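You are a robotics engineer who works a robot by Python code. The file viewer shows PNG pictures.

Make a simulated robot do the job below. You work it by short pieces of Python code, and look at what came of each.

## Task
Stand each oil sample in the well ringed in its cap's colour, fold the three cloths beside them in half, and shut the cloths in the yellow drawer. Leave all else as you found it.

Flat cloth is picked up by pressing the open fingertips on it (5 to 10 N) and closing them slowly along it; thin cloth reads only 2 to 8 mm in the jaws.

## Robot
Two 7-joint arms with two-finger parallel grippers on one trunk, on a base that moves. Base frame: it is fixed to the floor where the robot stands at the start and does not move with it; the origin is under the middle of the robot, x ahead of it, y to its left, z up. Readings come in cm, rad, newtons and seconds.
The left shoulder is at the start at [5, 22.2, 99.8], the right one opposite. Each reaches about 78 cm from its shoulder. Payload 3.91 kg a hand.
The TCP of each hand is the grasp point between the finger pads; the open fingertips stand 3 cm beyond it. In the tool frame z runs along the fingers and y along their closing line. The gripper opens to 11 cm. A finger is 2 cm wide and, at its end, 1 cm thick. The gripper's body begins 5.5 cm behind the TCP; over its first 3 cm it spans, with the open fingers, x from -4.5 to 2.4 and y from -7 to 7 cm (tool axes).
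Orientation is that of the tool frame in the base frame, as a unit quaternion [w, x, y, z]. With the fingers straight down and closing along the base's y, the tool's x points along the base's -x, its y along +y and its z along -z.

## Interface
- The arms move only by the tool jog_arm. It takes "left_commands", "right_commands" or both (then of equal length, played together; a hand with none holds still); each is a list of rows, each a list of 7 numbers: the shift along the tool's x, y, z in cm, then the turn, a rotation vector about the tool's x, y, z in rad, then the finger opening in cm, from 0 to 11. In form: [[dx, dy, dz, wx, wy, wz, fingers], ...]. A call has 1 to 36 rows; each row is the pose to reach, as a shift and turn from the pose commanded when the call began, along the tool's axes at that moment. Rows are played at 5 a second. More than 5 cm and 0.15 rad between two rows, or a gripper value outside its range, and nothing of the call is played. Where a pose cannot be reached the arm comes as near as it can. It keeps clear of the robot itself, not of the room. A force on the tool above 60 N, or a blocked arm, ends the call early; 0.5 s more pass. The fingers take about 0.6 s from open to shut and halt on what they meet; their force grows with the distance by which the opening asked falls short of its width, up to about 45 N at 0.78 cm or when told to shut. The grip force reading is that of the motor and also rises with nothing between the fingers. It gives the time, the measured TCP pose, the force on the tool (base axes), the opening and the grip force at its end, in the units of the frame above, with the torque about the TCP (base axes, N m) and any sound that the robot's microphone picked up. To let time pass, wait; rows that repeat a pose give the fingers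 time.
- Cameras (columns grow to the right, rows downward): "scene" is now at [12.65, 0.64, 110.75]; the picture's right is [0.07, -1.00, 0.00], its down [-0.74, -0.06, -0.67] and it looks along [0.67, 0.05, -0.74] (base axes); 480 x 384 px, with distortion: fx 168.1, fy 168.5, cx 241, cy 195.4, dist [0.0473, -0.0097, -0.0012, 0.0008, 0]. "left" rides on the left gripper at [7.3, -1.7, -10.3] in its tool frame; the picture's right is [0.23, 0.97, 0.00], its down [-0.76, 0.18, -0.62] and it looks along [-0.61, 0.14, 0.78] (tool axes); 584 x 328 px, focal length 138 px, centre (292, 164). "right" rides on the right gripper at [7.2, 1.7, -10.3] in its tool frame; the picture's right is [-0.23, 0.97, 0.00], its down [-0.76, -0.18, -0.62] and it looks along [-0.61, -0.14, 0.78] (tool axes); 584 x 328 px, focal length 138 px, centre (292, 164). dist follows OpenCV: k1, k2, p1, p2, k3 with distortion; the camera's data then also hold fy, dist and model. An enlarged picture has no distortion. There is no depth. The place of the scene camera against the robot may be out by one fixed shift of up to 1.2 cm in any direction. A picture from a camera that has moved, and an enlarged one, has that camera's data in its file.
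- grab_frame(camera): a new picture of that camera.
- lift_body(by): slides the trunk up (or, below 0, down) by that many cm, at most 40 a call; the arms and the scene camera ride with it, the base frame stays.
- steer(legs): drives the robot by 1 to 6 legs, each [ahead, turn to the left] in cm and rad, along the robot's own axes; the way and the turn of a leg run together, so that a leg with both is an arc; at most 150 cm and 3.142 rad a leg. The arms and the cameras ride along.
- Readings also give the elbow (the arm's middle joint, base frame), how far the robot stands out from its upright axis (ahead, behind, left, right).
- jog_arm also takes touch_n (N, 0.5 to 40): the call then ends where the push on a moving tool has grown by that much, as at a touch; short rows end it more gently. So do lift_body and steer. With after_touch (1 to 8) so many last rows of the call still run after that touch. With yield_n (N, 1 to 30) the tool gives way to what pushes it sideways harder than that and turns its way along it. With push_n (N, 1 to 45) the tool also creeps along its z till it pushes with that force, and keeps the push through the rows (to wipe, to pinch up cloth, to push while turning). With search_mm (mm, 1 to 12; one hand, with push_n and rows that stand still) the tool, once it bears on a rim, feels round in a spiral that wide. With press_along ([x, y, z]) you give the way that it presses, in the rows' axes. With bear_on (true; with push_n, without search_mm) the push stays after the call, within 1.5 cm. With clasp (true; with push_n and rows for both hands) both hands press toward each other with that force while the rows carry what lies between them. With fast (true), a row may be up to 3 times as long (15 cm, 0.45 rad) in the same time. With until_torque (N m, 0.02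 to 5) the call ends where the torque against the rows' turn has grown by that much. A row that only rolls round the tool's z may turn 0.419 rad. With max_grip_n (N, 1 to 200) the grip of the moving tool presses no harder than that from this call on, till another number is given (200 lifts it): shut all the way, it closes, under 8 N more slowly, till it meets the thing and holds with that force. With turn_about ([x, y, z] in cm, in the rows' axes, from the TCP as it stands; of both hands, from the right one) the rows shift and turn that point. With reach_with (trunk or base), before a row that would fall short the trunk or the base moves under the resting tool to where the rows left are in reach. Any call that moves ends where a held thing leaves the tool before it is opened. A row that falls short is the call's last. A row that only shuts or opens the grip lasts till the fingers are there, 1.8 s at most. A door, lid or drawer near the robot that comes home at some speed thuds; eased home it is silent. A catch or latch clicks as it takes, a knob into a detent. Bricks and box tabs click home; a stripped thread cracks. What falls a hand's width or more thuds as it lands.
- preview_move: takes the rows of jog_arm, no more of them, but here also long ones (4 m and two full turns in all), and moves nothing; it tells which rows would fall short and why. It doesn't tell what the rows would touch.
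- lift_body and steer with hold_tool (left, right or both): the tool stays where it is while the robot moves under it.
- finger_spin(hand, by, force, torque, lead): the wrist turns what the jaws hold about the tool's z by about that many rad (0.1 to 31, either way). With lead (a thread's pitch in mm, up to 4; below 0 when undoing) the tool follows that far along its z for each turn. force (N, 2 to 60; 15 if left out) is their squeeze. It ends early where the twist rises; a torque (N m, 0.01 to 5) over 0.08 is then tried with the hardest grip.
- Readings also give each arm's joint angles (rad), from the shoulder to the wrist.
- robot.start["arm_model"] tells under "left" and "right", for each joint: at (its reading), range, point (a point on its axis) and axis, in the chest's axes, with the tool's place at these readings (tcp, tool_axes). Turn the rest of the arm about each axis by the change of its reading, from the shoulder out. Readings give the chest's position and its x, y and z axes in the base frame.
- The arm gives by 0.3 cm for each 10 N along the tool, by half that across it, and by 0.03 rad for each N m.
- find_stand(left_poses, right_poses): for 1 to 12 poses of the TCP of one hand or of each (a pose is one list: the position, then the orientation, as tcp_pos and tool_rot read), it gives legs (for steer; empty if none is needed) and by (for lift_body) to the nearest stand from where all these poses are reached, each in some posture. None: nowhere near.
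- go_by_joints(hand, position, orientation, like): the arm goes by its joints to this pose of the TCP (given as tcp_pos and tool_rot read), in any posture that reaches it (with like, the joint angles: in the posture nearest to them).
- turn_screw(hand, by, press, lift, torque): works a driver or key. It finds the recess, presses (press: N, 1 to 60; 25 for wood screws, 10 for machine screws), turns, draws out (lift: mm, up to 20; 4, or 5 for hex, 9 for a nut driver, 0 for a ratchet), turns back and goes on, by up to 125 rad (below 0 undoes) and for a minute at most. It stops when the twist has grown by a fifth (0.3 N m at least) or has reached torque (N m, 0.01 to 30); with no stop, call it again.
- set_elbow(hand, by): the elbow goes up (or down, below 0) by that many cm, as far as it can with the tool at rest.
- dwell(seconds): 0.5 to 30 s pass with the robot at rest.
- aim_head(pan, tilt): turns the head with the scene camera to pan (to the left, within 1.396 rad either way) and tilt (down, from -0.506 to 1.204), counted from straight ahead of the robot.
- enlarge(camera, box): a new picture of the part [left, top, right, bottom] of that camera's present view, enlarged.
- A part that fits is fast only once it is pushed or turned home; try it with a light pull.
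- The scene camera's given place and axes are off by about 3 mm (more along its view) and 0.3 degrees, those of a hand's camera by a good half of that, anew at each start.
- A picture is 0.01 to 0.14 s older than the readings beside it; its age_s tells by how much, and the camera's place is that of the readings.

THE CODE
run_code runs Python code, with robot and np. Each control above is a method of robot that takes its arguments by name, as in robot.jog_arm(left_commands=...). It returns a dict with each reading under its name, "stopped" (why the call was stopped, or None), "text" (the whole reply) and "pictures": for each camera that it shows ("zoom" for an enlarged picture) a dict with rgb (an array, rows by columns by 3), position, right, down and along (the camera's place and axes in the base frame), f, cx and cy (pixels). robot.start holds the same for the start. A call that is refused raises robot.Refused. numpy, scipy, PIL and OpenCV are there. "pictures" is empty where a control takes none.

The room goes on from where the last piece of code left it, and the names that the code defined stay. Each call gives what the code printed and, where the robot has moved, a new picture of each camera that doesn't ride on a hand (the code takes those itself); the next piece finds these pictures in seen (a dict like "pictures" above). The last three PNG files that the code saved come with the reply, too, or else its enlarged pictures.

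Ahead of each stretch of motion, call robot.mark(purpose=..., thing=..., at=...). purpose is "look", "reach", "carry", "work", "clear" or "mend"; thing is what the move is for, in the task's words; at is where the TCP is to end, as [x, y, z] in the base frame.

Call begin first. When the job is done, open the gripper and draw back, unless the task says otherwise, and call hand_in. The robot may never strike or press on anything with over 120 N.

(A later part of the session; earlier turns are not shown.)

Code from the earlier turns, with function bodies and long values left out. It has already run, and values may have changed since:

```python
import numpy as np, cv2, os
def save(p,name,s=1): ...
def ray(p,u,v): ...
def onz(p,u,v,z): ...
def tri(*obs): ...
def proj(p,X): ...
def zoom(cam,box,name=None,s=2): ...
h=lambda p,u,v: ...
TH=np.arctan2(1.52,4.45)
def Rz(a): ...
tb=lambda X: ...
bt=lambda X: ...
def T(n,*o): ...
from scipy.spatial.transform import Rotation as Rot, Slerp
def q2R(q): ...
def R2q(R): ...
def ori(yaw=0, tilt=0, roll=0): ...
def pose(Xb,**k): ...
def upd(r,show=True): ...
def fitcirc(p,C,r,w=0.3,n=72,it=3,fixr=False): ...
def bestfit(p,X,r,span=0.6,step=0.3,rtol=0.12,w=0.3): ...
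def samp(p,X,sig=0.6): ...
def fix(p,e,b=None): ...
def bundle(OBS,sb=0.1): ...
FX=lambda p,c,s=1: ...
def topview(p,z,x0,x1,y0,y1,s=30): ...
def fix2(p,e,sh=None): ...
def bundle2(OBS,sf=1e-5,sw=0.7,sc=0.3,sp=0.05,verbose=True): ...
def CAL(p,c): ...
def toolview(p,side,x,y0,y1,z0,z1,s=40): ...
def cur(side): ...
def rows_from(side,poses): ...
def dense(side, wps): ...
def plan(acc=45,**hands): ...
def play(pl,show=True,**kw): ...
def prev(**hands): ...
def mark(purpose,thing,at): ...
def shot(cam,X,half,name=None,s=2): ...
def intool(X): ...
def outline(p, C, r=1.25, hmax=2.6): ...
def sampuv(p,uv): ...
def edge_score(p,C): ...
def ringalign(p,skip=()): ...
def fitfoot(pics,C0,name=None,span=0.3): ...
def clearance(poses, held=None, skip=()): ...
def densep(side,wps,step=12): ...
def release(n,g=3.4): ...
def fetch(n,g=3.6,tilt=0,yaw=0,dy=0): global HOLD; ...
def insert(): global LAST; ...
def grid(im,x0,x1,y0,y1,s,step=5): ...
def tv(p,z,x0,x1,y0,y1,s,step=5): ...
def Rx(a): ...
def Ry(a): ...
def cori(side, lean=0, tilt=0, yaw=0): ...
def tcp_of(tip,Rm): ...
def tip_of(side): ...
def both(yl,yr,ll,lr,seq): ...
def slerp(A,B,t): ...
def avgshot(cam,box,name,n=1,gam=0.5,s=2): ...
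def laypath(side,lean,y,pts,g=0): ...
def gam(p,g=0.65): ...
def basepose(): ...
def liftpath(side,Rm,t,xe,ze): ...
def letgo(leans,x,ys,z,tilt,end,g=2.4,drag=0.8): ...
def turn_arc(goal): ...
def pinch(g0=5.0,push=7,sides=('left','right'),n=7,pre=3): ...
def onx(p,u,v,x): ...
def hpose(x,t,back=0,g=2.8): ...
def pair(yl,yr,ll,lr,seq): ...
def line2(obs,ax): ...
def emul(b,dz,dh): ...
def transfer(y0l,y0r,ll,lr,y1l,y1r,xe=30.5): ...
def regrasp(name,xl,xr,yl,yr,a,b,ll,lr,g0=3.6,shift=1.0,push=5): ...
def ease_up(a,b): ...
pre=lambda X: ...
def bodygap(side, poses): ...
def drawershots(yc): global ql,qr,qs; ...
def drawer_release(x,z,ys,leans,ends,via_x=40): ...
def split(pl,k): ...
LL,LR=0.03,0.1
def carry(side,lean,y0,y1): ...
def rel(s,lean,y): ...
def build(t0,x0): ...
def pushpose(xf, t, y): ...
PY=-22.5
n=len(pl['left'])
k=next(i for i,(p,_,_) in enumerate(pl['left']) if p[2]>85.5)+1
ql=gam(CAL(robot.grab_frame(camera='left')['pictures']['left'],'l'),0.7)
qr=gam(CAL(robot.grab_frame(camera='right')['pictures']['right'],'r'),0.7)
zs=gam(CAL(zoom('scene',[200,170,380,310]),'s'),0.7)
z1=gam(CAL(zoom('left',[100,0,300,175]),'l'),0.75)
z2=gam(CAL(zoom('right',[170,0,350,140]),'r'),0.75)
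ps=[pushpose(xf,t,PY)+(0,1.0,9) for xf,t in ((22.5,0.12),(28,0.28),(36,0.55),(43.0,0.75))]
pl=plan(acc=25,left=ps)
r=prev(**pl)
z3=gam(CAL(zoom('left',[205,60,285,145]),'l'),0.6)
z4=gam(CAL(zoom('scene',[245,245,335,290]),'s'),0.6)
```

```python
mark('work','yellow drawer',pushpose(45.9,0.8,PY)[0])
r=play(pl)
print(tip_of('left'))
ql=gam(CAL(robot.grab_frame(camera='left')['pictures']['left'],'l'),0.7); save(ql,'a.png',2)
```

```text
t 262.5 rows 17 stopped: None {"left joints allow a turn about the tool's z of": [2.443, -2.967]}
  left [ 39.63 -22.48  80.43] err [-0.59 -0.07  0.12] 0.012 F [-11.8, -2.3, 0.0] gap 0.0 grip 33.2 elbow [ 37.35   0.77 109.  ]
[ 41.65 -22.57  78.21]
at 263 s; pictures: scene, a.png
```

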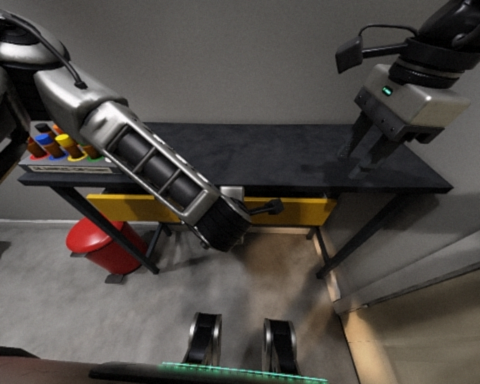

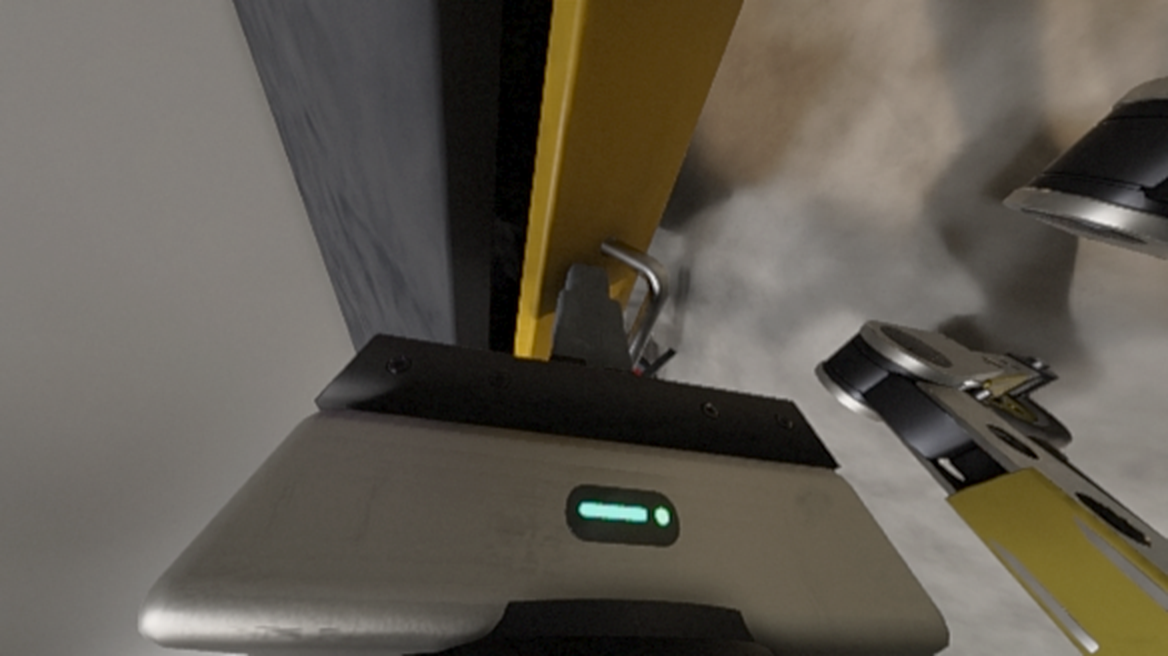

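```python
p0,R0=cur('left'); p1,R1=pushpose(47.2,0.8,PY); p1=p1+[0,0,-0.3]
from scipy.spatial.transform import Slerp
sl=Slerp([0,1],Rot.from_matrix([R0,R1]))
us=np.concatenate([np.linspace(0.1,0.6,6),np.linspace(0.66,1,7)])
pl={'left':[(p0+(p1-p0)*u,sl(u).as_matrix(),0) for u in us]}
r=play(pl,touch_n=12)
print(r['text'][:300])
t=tip_of('left'); print(t,'face at',t[0]+np.cos(0.8))
ql=gam(CAL(zoom('left',[200,40,380,200]),'l'),0.7); save(ql,'a.png',2)
```

```text
t 265.3 rows 13 stopped: stopped in row 11 (left hand): the force on the tool changed by as much as was asked; the commanded pose now lies on the row's line, as far along as the tool got {"left joints allow a turn about the tool's z of": [4.189, -2.967], 'heard': 'thud', 'stopped in row 11 (left hand)': "the force on the tool changed by as much as was asked; the commanded pose now lies on the row's line, as far along as the tool got"}
  left [ 43.08 -22.51  80.27] err [-1.28 -0.1   0.4 ] 0.008 F [-4.5, 1.3, 1.5] gap 0.0 grip 32.7 elbow [ 37.36   1.41 108.8 ]
t: 265.3
left_tcp_pos: [48.04, -7.38, 80.27]
left_tool_rot: [-0.305, 0.747, -0.542, 0.237]
left_wrist_force: [-4.5, 1.3, 1.5]
left_moment: [-0.18, -0.1, -0.12]
left_finger_gap: 0.0
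left_gripper_force: 32.7
left_joint angles: [1.791, 0.218, -2.14, 2.173, -2.429, 1.415, 0.658]
left_elbow: [34.9, 13.41
[ 45.21 -22.61  78.16] face at 45.90684624567375
at 265 s; pictures: scene, a.png
```

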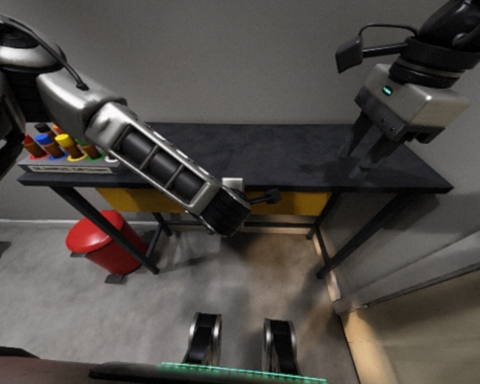

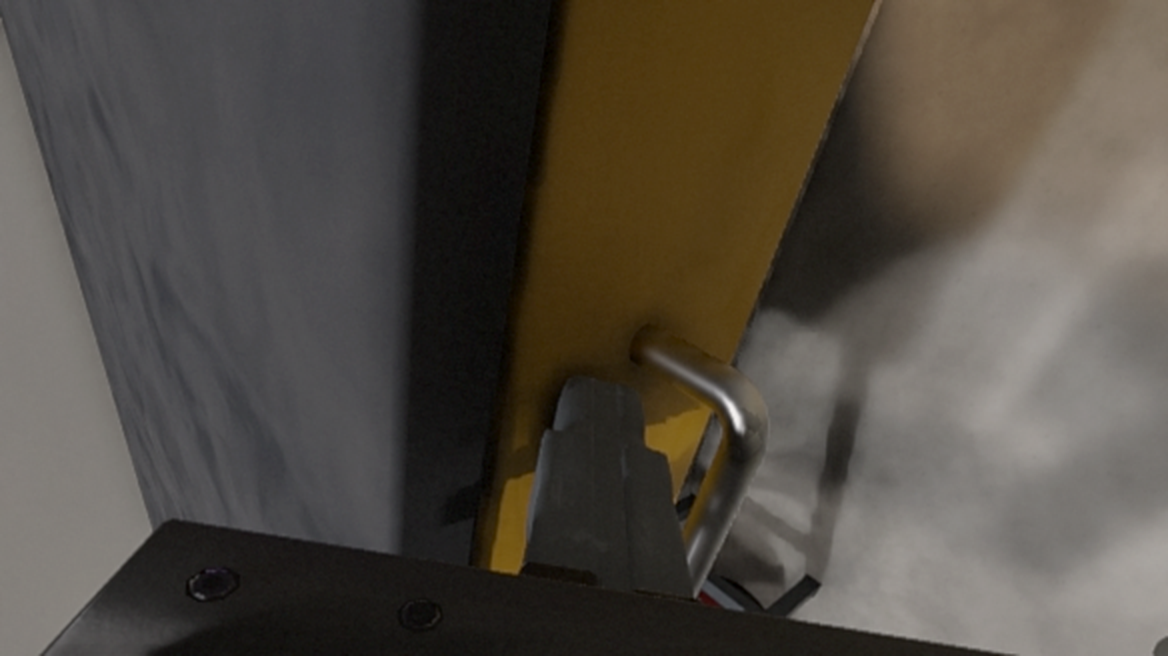

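```python
Ra=cori('left',LL,0.72); Rb=cori('left',0.06,0.15)
pl=plan(left=[(tcp_of([40.5,-22.3,81.0],Ra),Ra,0.3,2,12),(tcp_of([35,-4,94],Rb),Rb,5.0,0,18)])
r=prev(**pl); assert 'short' not in r['text']
mark('clear','yellow drawer',pl['left'][-1][0])
r=play(pl)
zs=gam(CAL(zoom('scene',[0,100,160,200]),'s'),0.8); save(zs,'a.png',2)
zd=gam(CAL(zoom('scene',[80,160,360,260]),'s'),0.7); save(zd,'b.png',2)
ql=gam(CAL(robot.grab_frame(camera='left')['pictures']['left'],'l'),0.7); save(ql,'c.png',2)
```

```text
every row is in reach
t 268.1 rows 11 stopped: None {"left joints allow a turn about the tool's z of": [2.618, -3.316]}
  left [34.42 -3.71 96.71] err [-0.14  0.11 -0.25] 0.008 F [-0.1, 0.1, -1.0] gap 5.1 grip 0.1 elbow [ 20.42  23.88 111.7 ]
at 268 s; pictures: scene, a.png, b.png, c.png
```

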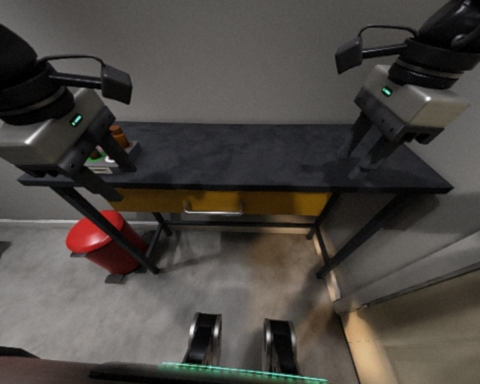

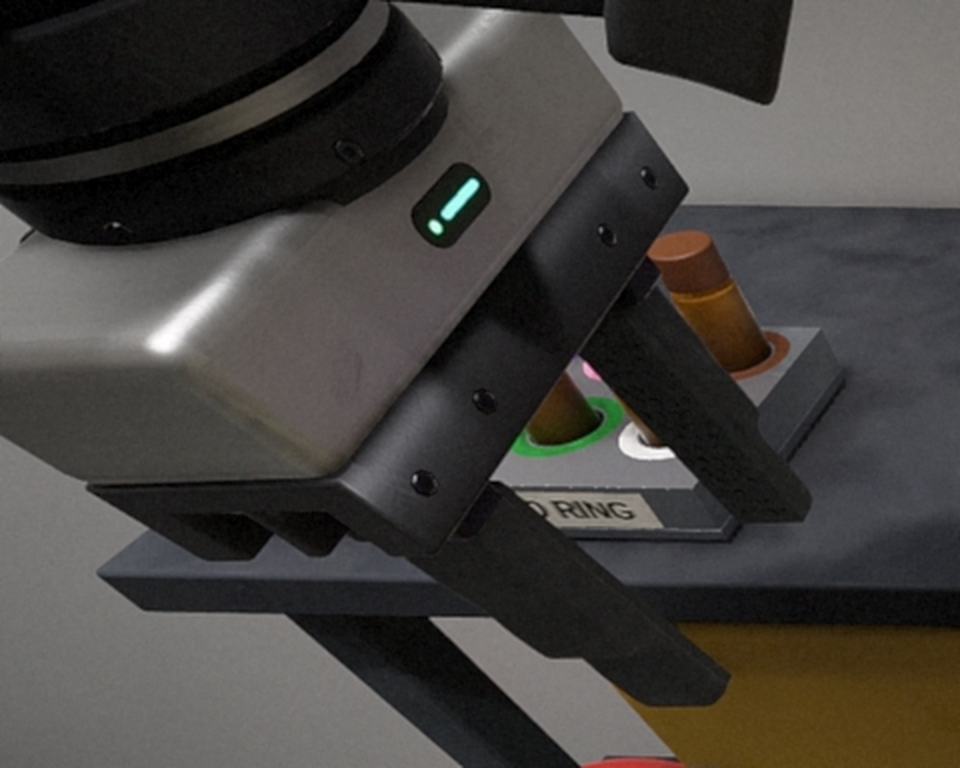

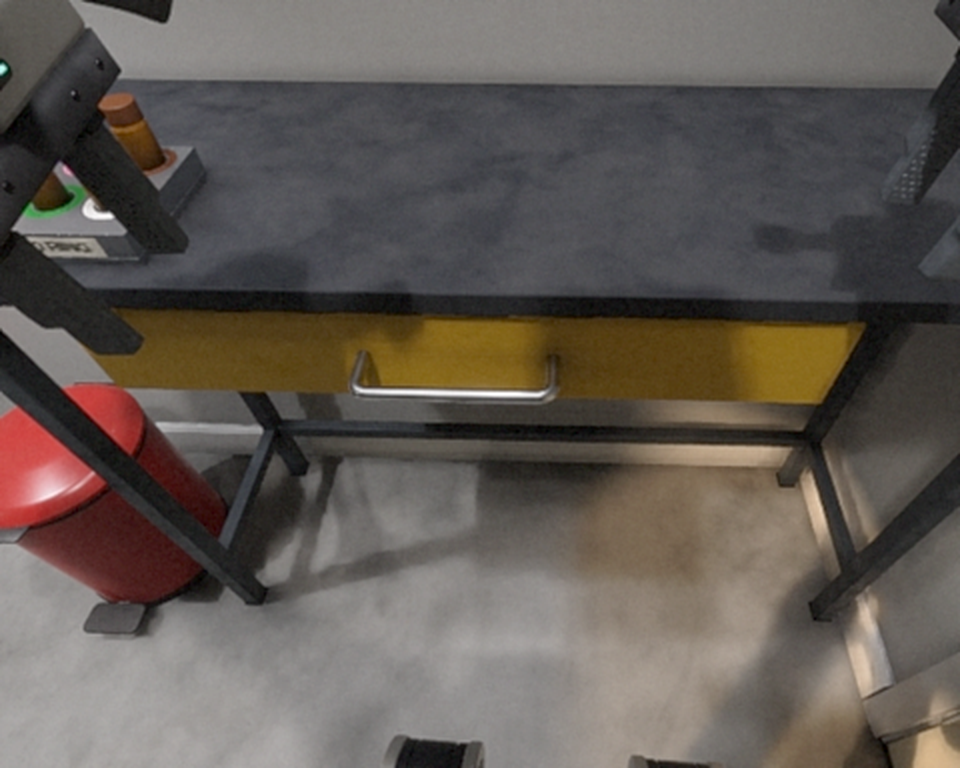

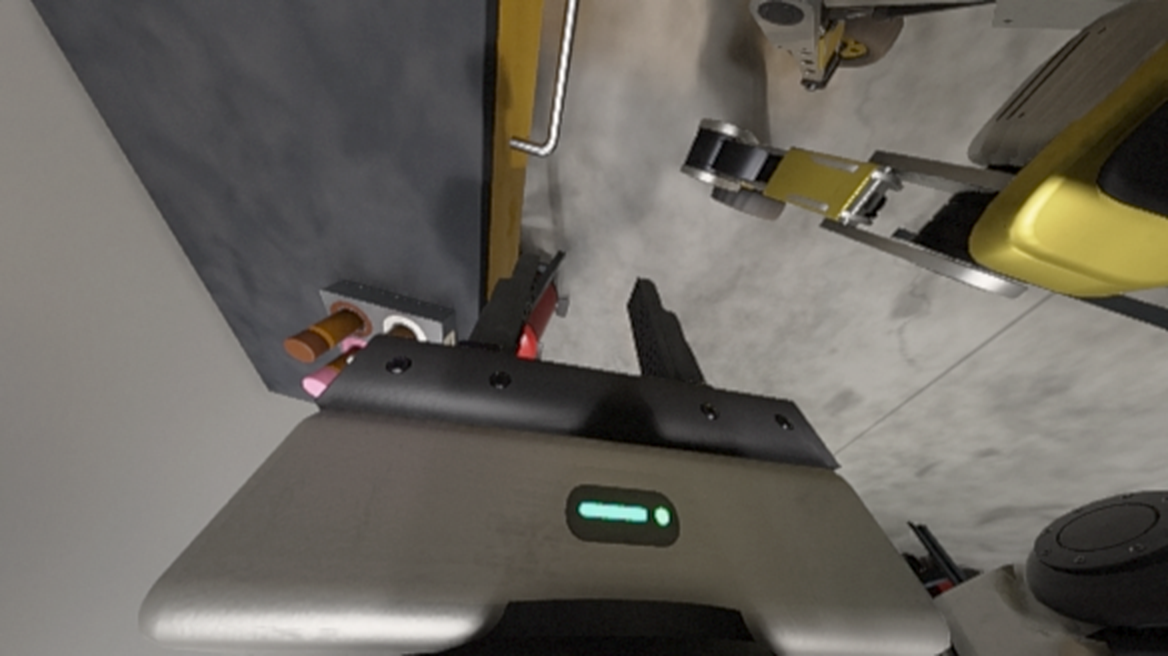

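```python
_=T('post at the face',h(ql,511,143),h(zd,364,353))
_=T('bar corner',h(ql,548,149),h(zd,355,390))
print('bar from left camera at z 76.1',tb(onz(*h(ql,562,70),76.1)),'from scene',tb(onz(*h(zd,450,395),76.1)))
print(tip_of('left'),tip_of('right'))
```

```text
post at the face [46.07  7.24 76.17] [0.05, 0.05] bench [45.94 -8.04 76.17]
bar corner [42.56  5.75 76.16] [0.16, 0.16] bench [42.14 -8.32 76.16]
bar from left camera at z 76.1 [ 41.94 -14.41  76.1 ] from scene [ 41.77 -15.87  76.1 ]
[34.89 -3.9  93.75] [ 38.93 -43.1   95.07]
at 268 s; pictures: none, as the robot has not moved
```

Request:
hand_in()

```text
Handed in.
```

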